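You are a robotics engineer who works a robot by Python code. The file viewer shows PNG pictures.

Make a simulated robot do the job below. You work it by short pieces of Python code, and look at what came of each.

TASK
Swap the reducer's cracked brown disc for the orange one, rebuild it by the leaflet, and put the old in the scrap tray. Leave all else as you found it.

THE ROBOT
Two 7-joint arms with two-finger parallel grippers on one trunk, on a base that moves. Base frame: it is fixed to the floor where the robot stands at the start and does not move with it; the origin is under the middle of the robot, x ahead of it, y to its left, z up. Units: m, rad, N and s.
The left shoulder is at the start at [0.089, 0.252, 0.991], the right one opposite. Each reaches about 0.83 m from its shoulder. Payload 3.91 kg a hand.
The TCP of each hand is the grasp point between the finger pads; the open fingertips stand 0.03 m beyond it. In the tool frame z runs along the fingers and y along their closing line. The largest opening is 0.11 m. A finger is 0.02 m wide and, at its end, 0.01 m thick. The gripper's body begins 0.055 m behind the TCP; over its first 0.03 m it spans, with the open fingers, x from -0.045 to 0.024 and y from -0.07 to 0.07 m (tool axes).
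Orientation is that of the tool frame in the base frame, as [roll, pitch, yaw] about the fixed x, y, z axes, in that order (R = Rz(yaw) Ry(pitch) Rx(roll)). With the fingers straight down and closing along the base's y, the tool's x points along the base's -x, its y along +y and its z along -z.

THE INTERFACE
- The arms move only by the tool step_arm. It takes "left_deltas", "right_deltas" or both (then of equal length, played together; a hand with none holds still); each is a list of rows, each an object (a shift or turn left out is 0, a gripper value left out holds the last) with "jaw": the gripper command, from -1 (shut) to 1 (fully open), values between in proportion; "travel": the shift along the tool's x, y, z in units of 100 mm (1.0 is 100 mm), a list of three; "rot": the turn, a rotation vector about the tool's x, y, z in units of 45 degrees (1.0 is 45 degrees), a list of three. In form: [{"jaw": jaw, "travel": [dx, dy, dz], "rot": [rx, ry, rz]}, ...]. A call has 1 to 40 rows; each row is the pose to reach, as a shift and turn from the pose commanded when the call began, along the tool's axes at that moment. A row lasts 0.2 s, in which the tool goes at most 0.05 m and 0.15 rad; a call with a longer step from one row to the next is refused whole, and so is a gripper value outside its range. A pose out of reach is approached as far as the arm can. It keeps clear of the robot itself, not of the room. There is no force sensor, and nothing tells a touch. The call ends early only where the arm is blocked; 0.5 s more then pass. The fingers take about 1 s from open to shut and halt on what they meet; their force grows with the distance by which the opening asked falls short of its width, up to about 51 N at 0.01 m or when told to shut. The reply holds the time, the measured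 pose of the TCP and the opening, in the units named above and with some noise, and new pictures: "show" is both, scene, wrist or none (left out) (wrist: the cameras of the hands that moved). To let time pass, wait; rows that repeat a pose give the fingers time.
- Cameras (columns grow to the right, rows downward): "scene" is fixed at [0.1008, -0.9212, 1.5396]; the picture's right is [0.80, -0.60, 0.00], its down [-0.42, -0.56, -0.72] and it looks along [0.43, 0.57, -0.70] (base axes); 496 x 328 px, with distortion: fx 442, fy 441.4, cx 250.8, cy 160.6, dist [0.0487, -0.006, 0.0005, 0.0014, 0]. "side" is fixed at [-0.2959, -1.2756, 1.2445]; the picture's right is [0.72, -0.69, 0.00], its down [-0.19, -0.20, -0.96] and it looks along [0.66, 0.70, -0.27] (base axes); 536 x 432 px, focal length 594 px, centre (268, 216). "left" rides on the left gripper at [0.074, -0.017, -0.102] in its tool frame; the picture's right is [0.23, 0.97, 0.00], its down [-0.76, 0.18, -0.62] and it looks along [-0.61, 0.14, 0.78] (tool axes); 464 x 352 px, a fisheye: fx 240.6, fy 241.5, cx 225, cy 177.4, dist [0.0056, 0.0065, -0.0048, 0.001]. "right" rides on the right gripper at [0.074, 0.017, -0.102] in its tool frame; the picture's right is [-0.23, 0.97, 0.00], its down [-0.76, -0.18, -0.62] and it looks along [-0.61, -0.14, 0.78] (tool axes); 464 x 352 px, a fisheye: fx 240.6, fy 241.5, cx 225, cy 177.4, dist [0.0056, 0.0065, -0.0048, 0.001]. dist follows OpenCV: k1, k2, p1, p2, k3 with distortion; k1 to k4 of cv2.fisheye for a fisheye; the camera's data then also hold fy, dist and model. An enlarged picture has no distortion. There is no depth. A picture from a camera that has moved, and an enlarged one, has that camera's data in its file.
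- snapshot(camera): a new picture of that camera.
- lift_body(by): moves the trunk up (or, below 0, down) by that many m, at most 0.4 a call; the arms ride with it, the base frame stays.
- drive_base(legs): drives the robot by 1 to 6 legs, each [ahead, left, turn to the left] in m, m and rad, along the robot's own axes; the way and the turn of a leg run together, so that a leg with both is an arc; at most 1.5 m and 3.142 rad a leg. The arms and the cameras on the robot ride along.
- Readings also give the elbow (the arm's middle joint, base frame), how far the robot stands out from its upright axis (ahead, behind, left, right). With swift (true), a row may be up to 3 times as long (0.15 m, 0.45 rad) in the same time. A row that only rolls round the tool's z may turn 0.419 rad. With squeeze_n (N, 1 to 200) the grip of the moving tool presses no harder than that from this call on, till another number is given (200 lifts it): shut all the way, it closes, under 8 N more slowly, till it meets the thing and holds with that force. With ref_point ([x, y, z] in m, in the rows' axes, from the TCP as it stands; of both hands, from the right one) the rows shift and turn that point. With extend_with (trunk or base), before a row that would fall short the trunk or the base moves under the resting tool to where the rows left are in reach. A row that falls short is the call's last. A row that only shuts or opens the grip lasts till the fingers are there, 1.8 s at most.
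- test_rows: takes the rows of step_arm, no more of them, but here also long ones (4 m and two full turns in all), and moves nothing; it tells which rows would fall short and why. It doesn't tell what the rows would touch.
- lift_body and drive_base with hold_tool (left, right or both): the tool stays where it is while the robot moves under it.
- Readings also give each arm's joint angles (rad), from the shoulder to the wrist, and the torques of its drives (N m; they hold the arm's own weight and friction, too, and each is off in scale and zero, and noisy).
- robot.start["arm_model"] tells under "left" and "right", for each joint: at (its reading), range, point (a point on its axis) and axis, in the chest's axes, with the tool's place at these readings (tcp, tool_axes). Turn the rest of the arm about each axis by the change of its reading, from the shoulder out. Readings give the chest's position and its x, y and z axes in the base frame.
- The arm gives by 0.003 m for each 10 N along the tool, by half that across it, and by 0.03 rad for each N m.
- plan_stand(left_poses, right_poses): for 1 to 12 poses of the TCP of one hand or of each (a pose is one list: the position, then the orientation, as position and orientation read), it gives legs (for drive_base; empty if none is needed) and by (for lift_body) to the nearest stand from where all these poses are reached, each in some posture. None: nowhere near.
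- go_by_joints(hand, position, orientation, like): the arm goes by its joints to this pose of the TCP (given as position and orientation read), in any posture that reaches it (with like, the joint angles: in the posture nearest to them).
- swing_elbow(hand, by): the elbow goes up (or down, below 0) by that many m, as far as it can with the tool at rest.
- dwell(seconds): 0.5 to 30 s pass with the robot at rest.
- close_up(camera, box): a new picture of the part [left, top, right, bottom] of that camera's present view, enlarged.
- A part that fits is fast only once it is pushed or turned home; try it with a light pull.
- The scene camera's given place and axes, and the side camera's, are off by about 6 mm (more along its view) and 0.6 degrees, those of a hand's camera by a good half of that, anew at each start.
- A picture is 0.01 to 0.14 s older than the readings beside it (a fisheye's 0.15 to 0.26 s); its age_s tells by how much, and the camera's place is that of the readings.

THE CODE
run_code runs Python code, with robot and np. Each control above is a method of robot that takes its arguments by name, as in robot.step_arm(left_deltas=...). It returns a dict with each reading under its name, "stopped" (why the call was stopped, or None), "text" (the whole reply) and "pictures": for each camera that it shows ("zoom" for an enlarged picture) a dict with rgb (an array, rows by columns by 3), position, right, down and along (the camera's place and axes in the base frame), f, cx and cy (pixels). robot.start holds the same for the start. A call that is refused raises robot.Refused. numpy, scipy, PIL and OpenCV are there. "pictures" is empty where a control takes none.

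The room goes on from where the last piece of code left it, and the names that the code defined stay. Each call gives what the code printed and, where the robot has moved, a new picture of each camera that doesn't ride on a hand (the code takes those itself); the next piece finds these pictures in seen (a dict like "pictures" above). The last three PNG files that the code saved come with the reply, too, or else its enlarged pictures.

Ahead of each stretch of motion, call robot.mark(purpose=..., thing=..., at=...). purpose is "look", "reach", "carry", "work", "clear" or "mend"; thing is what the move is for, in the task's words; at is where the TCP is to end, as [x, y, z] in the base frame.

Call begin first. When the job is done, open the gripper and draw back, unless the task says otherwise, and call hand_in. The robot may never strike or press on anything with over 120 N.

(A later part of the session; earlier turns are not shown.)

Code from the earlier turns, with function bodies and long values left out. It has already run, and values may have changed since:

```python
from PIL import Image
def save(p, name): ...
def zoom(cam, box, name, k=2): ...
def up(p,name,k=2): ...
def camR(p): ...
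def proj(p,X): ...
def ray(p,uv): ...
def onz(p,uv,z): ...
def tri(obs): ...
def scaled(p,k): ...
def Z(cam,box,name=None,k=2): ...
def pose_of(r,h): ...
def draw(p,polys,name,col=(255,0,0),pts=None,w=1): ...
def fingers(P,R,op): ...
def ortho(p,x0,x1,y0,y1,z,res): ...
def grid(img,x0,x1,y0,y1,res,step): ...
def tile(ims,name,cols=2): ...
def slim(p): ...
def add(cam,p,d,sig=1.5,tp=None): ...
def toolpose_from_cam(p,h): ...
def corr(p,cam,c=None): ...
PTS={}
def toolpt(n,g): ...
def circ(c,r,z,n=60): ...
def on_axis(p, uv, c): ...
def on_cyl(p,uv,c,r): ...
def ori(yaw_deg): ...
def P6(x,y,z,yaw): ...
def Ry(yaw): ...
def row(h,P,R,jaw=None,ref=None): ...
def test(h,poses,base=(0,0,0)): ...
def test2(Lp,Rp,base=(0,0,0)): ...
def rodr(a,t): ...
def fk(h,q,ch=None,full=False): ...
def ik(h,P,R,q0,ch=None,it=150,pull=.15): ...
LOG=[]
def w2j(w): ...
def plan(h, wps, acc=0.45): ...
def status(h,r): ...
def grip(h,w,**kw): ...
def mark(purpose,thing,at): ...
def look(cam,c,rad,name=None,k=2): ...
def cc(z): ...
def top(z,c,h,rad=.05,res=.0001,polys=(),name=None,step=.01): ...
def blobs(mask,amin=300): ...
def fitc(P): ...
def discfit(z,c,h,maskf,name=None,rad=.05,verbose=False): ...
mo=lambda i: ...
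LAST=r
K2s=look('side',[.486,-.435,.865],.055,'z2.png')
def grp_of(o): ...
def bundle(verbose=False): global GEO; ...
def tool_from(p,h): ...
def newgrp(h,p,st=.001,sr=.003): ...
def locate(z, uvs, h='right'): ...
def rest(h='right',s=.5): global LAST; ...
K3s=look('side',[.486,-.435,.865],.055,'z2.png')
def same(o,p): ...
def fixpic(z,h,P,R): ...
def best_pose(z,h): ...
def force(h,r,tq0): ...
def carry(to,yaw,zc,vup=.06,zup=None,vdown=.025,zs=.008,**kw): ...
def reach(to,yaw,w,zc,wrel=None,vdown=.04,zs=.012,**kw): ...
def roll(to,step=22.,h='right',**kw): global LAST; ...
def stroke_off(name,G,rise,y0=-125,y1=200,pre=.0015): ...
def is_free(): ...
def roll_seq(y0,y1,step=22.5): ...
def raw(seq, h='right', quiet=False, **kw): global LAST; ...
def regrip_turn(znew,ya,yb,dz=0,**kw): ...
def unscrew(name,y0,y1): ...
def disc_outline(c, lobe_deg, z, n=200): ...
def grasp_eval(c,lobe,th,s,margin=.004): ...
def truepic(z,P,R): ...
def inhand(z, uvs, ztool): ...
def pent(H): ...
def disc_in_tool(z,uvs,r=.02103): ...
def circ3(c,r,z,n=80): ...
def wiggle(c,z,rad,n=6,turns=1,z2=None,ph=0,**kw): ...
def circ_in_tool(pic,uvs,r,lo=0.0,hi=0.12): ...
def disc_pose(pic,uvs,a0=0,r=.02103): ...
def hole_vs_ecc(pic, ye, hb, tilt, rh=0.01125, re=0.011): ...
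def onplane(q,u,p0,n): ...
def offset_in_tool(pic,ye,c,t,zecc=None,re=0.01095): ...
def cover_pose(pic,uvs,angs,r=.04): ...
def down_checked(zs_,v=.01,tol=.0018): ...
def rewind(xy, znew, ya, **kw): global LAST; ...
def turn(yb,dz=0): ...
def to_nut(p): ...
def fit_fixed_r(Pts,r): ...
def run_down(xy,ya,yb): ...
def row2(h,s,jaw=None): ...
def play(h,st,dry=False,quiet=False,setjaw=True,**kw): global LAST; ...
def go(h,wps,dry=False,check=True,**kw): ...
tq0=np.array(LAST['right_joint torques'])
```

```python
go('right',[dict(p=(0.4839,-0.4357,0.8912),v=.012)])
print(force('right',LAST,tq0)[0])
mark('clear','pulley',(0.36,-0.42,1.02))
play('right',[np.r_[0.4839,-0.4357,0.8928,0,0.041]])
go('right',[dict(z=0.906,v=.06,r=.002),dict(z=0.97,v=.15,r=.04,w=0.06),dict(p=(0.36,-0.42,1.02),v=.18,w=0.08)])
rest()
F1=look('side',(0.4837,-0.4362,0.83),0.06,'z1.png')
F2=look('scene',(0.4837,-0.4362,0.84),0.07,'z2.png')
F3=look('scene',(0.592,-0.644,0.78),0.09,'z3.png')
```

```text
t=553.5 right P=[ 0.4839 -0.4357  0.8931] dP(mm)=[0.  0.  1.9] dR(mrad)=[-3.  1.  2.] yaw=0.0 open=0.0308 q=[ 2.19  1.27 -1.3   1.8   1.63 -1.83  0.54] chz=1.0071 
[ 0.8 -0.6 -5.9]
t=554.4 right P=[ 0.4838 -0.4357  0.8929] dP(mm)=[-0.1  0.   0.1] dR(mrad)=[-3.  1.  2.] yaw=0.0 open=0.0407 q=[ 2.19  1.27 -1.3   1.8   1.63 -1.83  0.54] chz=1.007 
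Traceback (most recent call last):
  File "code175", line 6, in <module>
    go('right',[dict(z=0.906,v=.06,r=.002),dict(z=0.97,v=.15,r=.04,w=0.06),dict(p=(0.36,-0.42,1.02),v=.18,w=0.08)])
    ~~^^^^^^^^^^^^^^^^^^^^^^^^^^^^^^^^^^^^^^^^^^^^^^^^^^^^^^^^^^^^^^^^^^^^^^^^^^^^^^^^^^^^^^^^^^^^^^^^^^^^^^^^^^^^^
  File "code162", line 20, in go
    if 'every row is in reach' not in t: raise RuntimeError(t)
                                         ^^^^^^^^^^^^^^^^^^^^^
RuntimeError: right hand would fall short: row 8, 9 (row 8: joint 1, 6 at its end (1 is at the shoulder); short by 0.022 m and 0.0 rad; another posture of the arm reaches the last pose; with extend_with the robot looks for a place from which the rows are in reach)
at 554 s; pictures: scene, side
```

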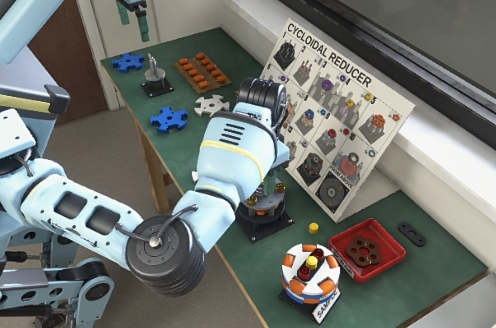

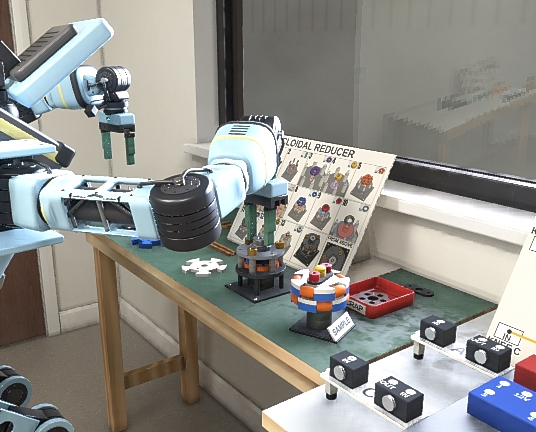

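```python
for end in [(0.37,-0.36,0.99),(0.38,-0.34,0.98),(0.38,-0.34,0.965)]:
    wp=[dict(z=0.906,v=.06,r=.002),dict(z=0.955,v=.15,r=.03,w=0.06),dict(p=end,v=.18,w=0.08)]
    t=robot.test_rows(right_deltas=[row2('right',s) for s in plan('right',wp)])['text']; print(end,t)
    if 'every row is in reach' in t: break
else: raise SystemExit
mark('clear','pulley',end)
go('right',wp)
rest()
F1=look('side',(0.4837,-0.4362,0.83),0.06,'z1.png')
F2=look('scene',(0.4837,-0.4362,0.84),0.07,'z2.png')
F3=look('scene',(0.592,-0.644,0.78),0.09,'z3.png')
```

```text
(0.37, -0.36, 0.99) every row is in reach
t=556.7 right P=[ 0.3702 -0.3599  0.9904] dP(mm)=[0.2 0.1 0.4] dR(mrad)=[3. 1. 1.] yaw=0.0 open=0.0829 q=[ 2.46  1.32 -1.23  2.17  2.   -2.01  0.96] chz=1.0104 
t=557.2 right P=[ 0.3701 -0.3599  0.9904] dP(mm)=[0.1 0.1 0.4] dR(mrad)=[3. 1. 1.] yaw=0.0 open=0.0799 q=[ 2.46  1.32 -1.23  2.17  2.   -2.01  0.96] chz=1.0104
at 557 s; pictures: scene, side, z1.png, z2.png, z3.png
```

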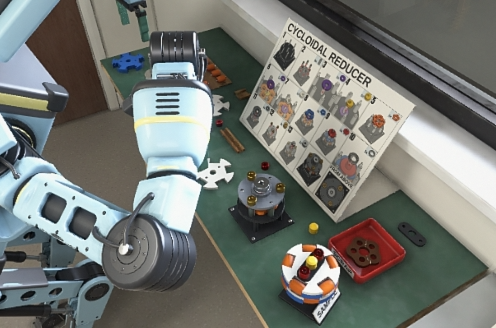

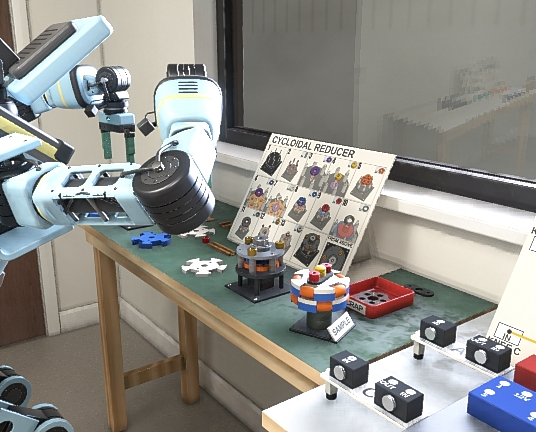

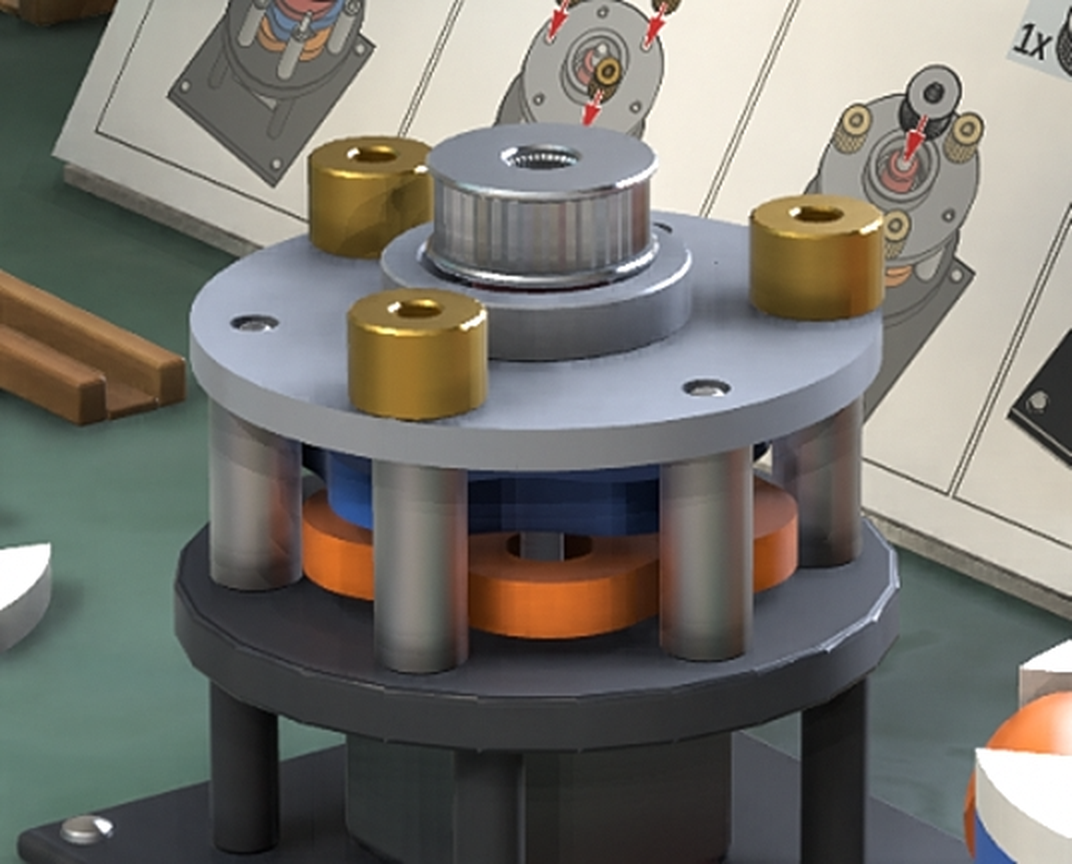

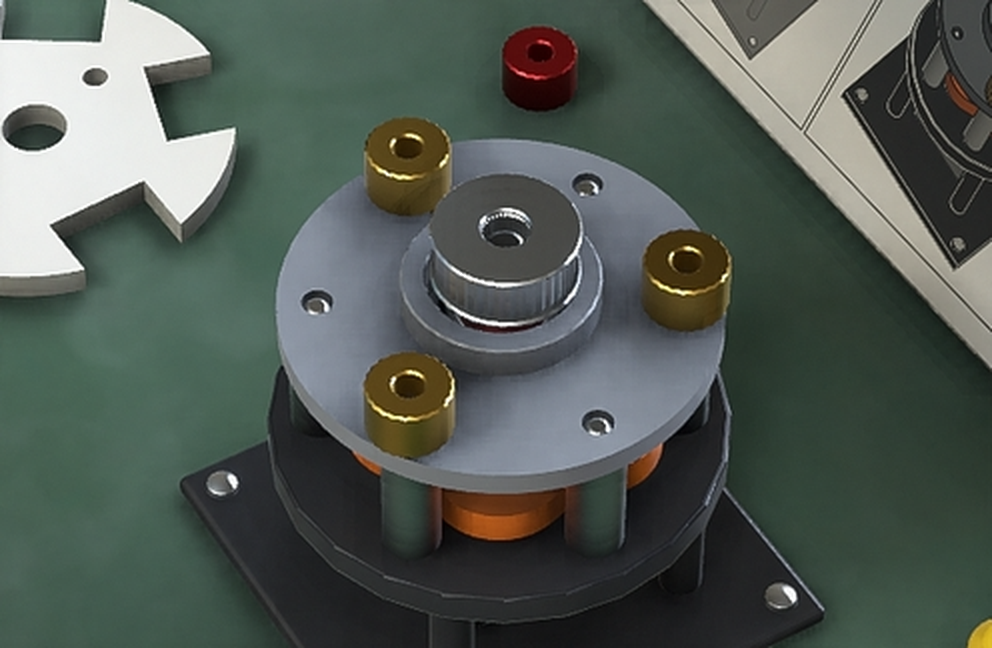

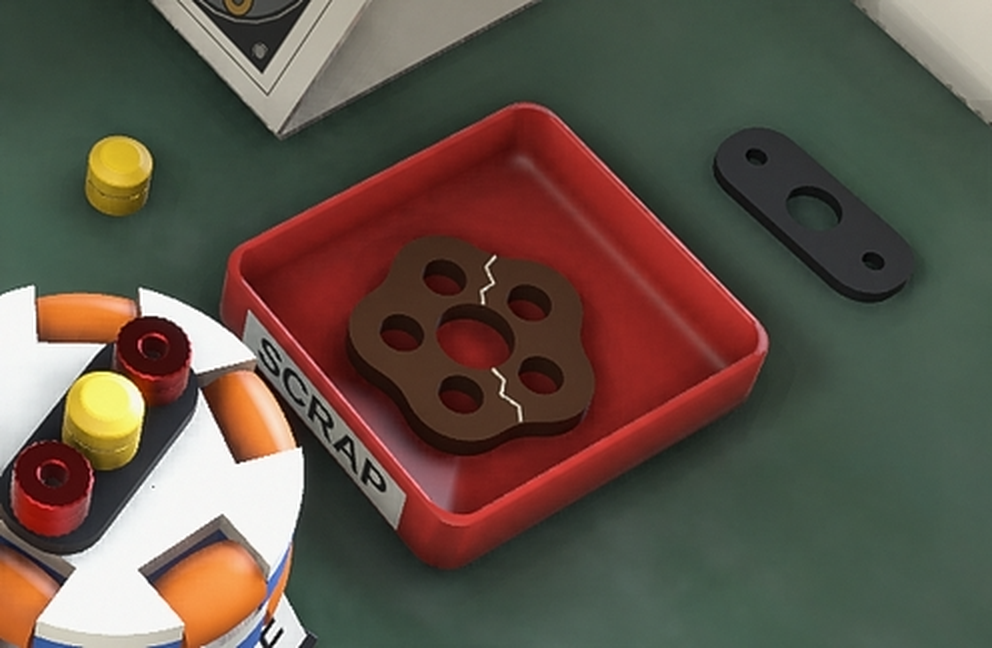

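```python
q=cc(F1); 
for n,u in (('knob',(541,158)),('nA',(416,309)),('nB',(372,155)),('nC',(817,214))): print(n,np.round(proj(q,[PTS[n]])[0],1),u)
s0=robot.start['pictures']; a=s0['scene']['rgb']; b=robot.snapshot(camera='scene')['pictures']['scene']['rgb']
Image.fromarray(np.vstack([a,b])).resize((992,1312),Image.LANCZOS).save('z1.png')
a=s0['side']['rgb'][190:370,60:460]; b=robot.snapshot(camera='side')['pictures']['side']['rgb'][190:370,60:460]
Image.fromarray(np.vstack([a,b])).resize((1200,1080),Image.LANCZOS).save('z2.png')
L=robot.close_up(camera='scene',box=[235,15,420,225])['pictures']['zoom']; Image.fromarray(L['rgb']).resize((L['rgb'].shape[1]*2,L['rgb'].shape[0]*2),Image.LANCZOS).save('z3.png')
```

```text
knob [536.3 158.4] (541, 158)
nA [416.6 308.1] (416, 309)
nB [373.4 153.5] (372, 155)
nC [818.6 213.5] (817, 214)
at 557 s; pictures: z1.png, z2.png, z3.png
```

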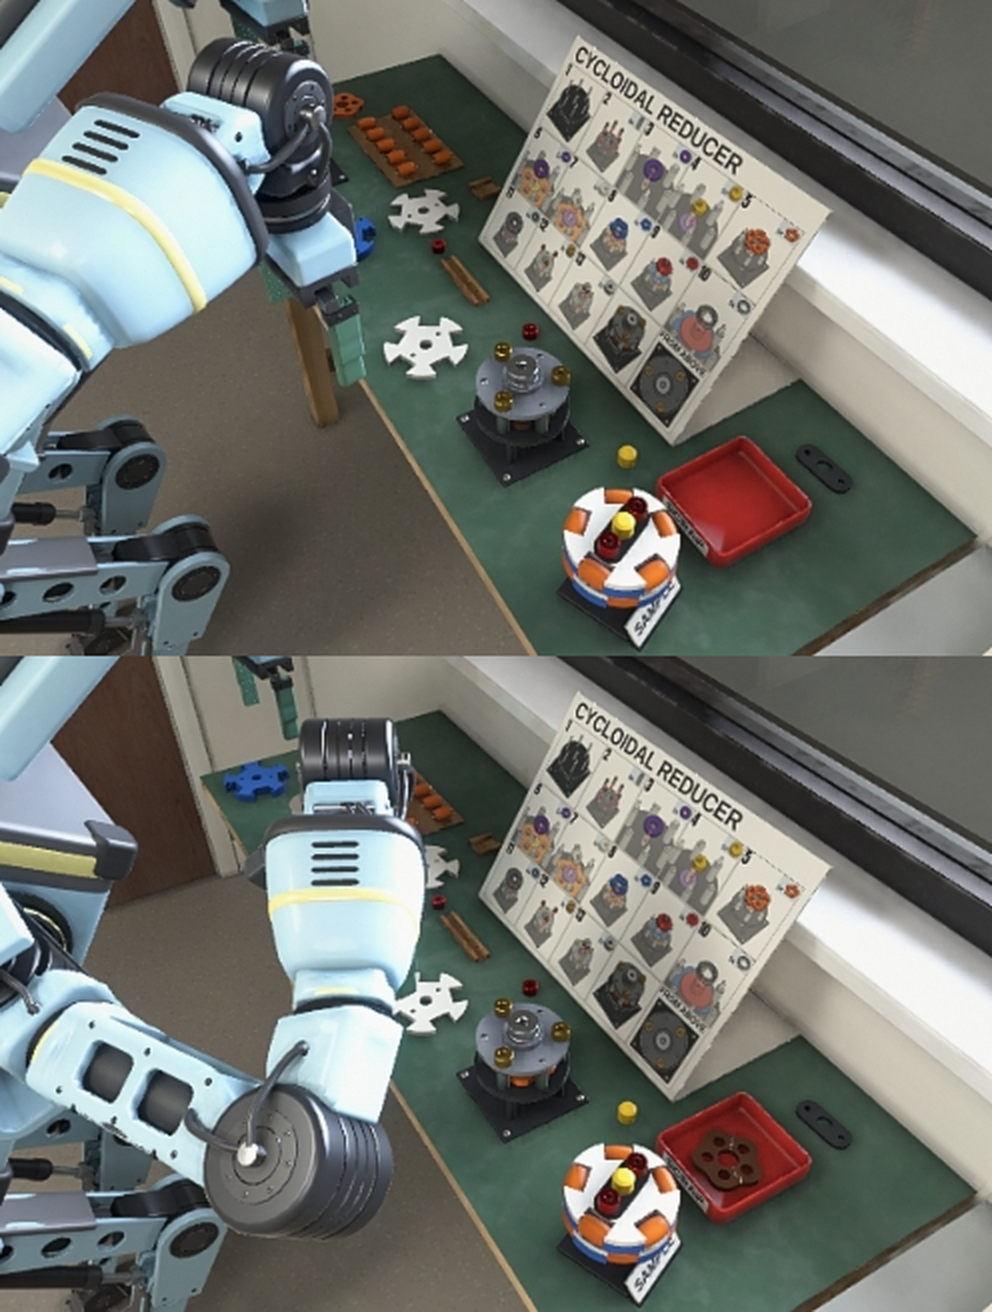

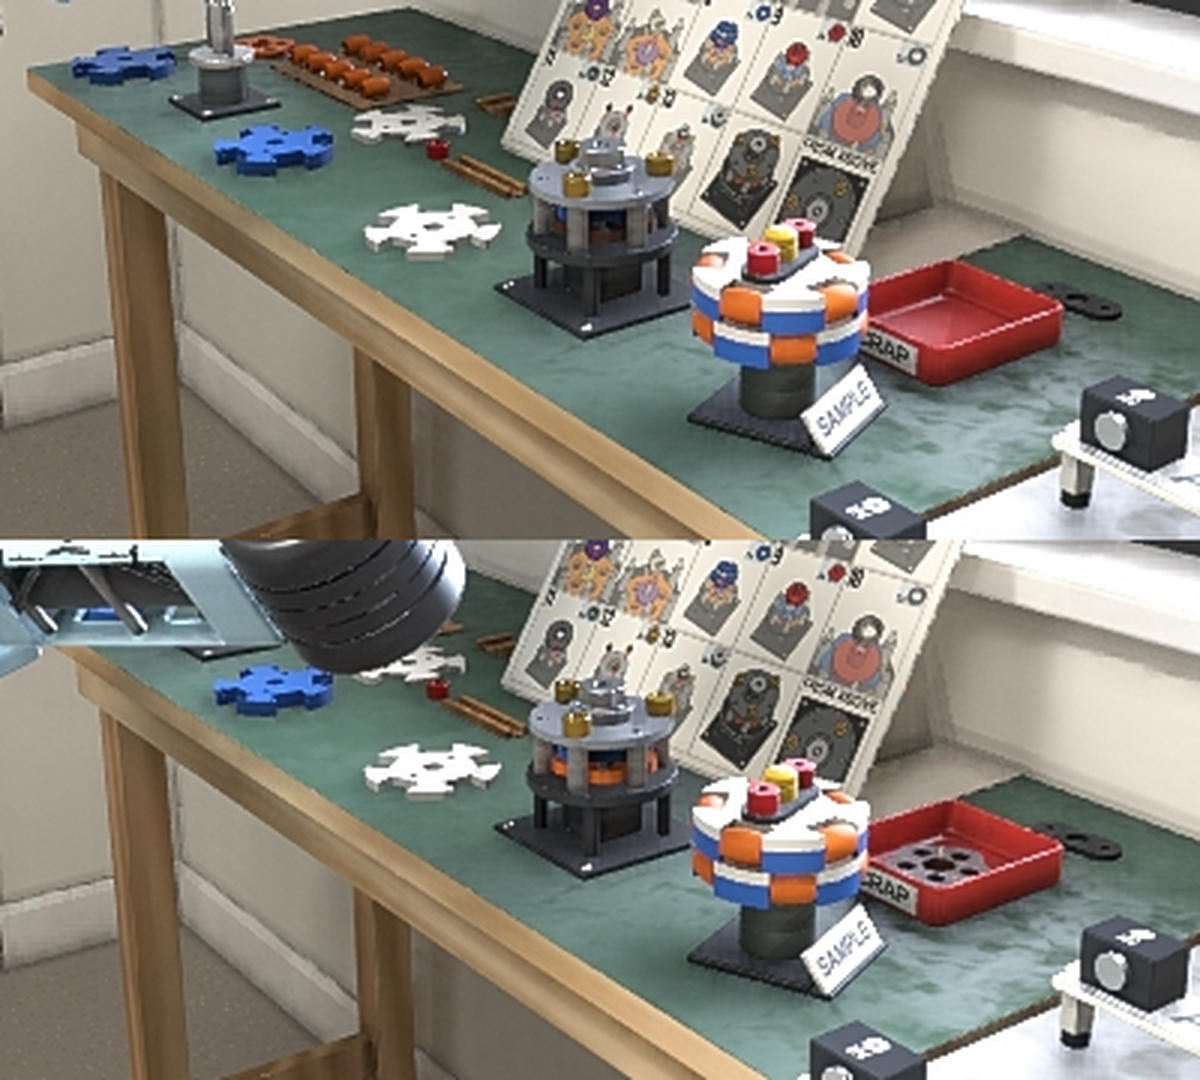

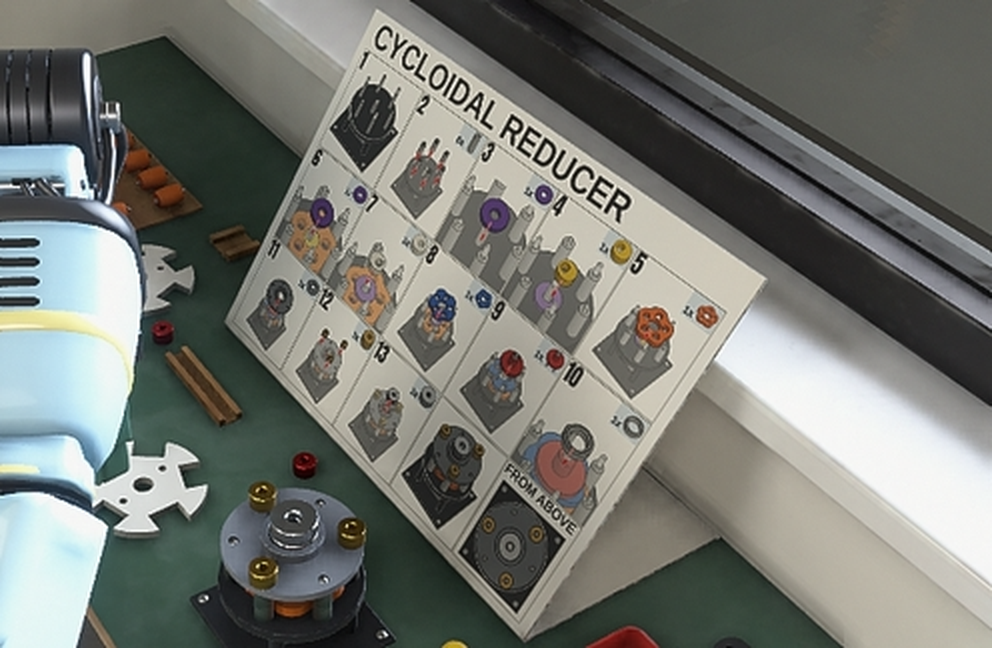

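Request:
hand_in()

```text
Handed in.
```

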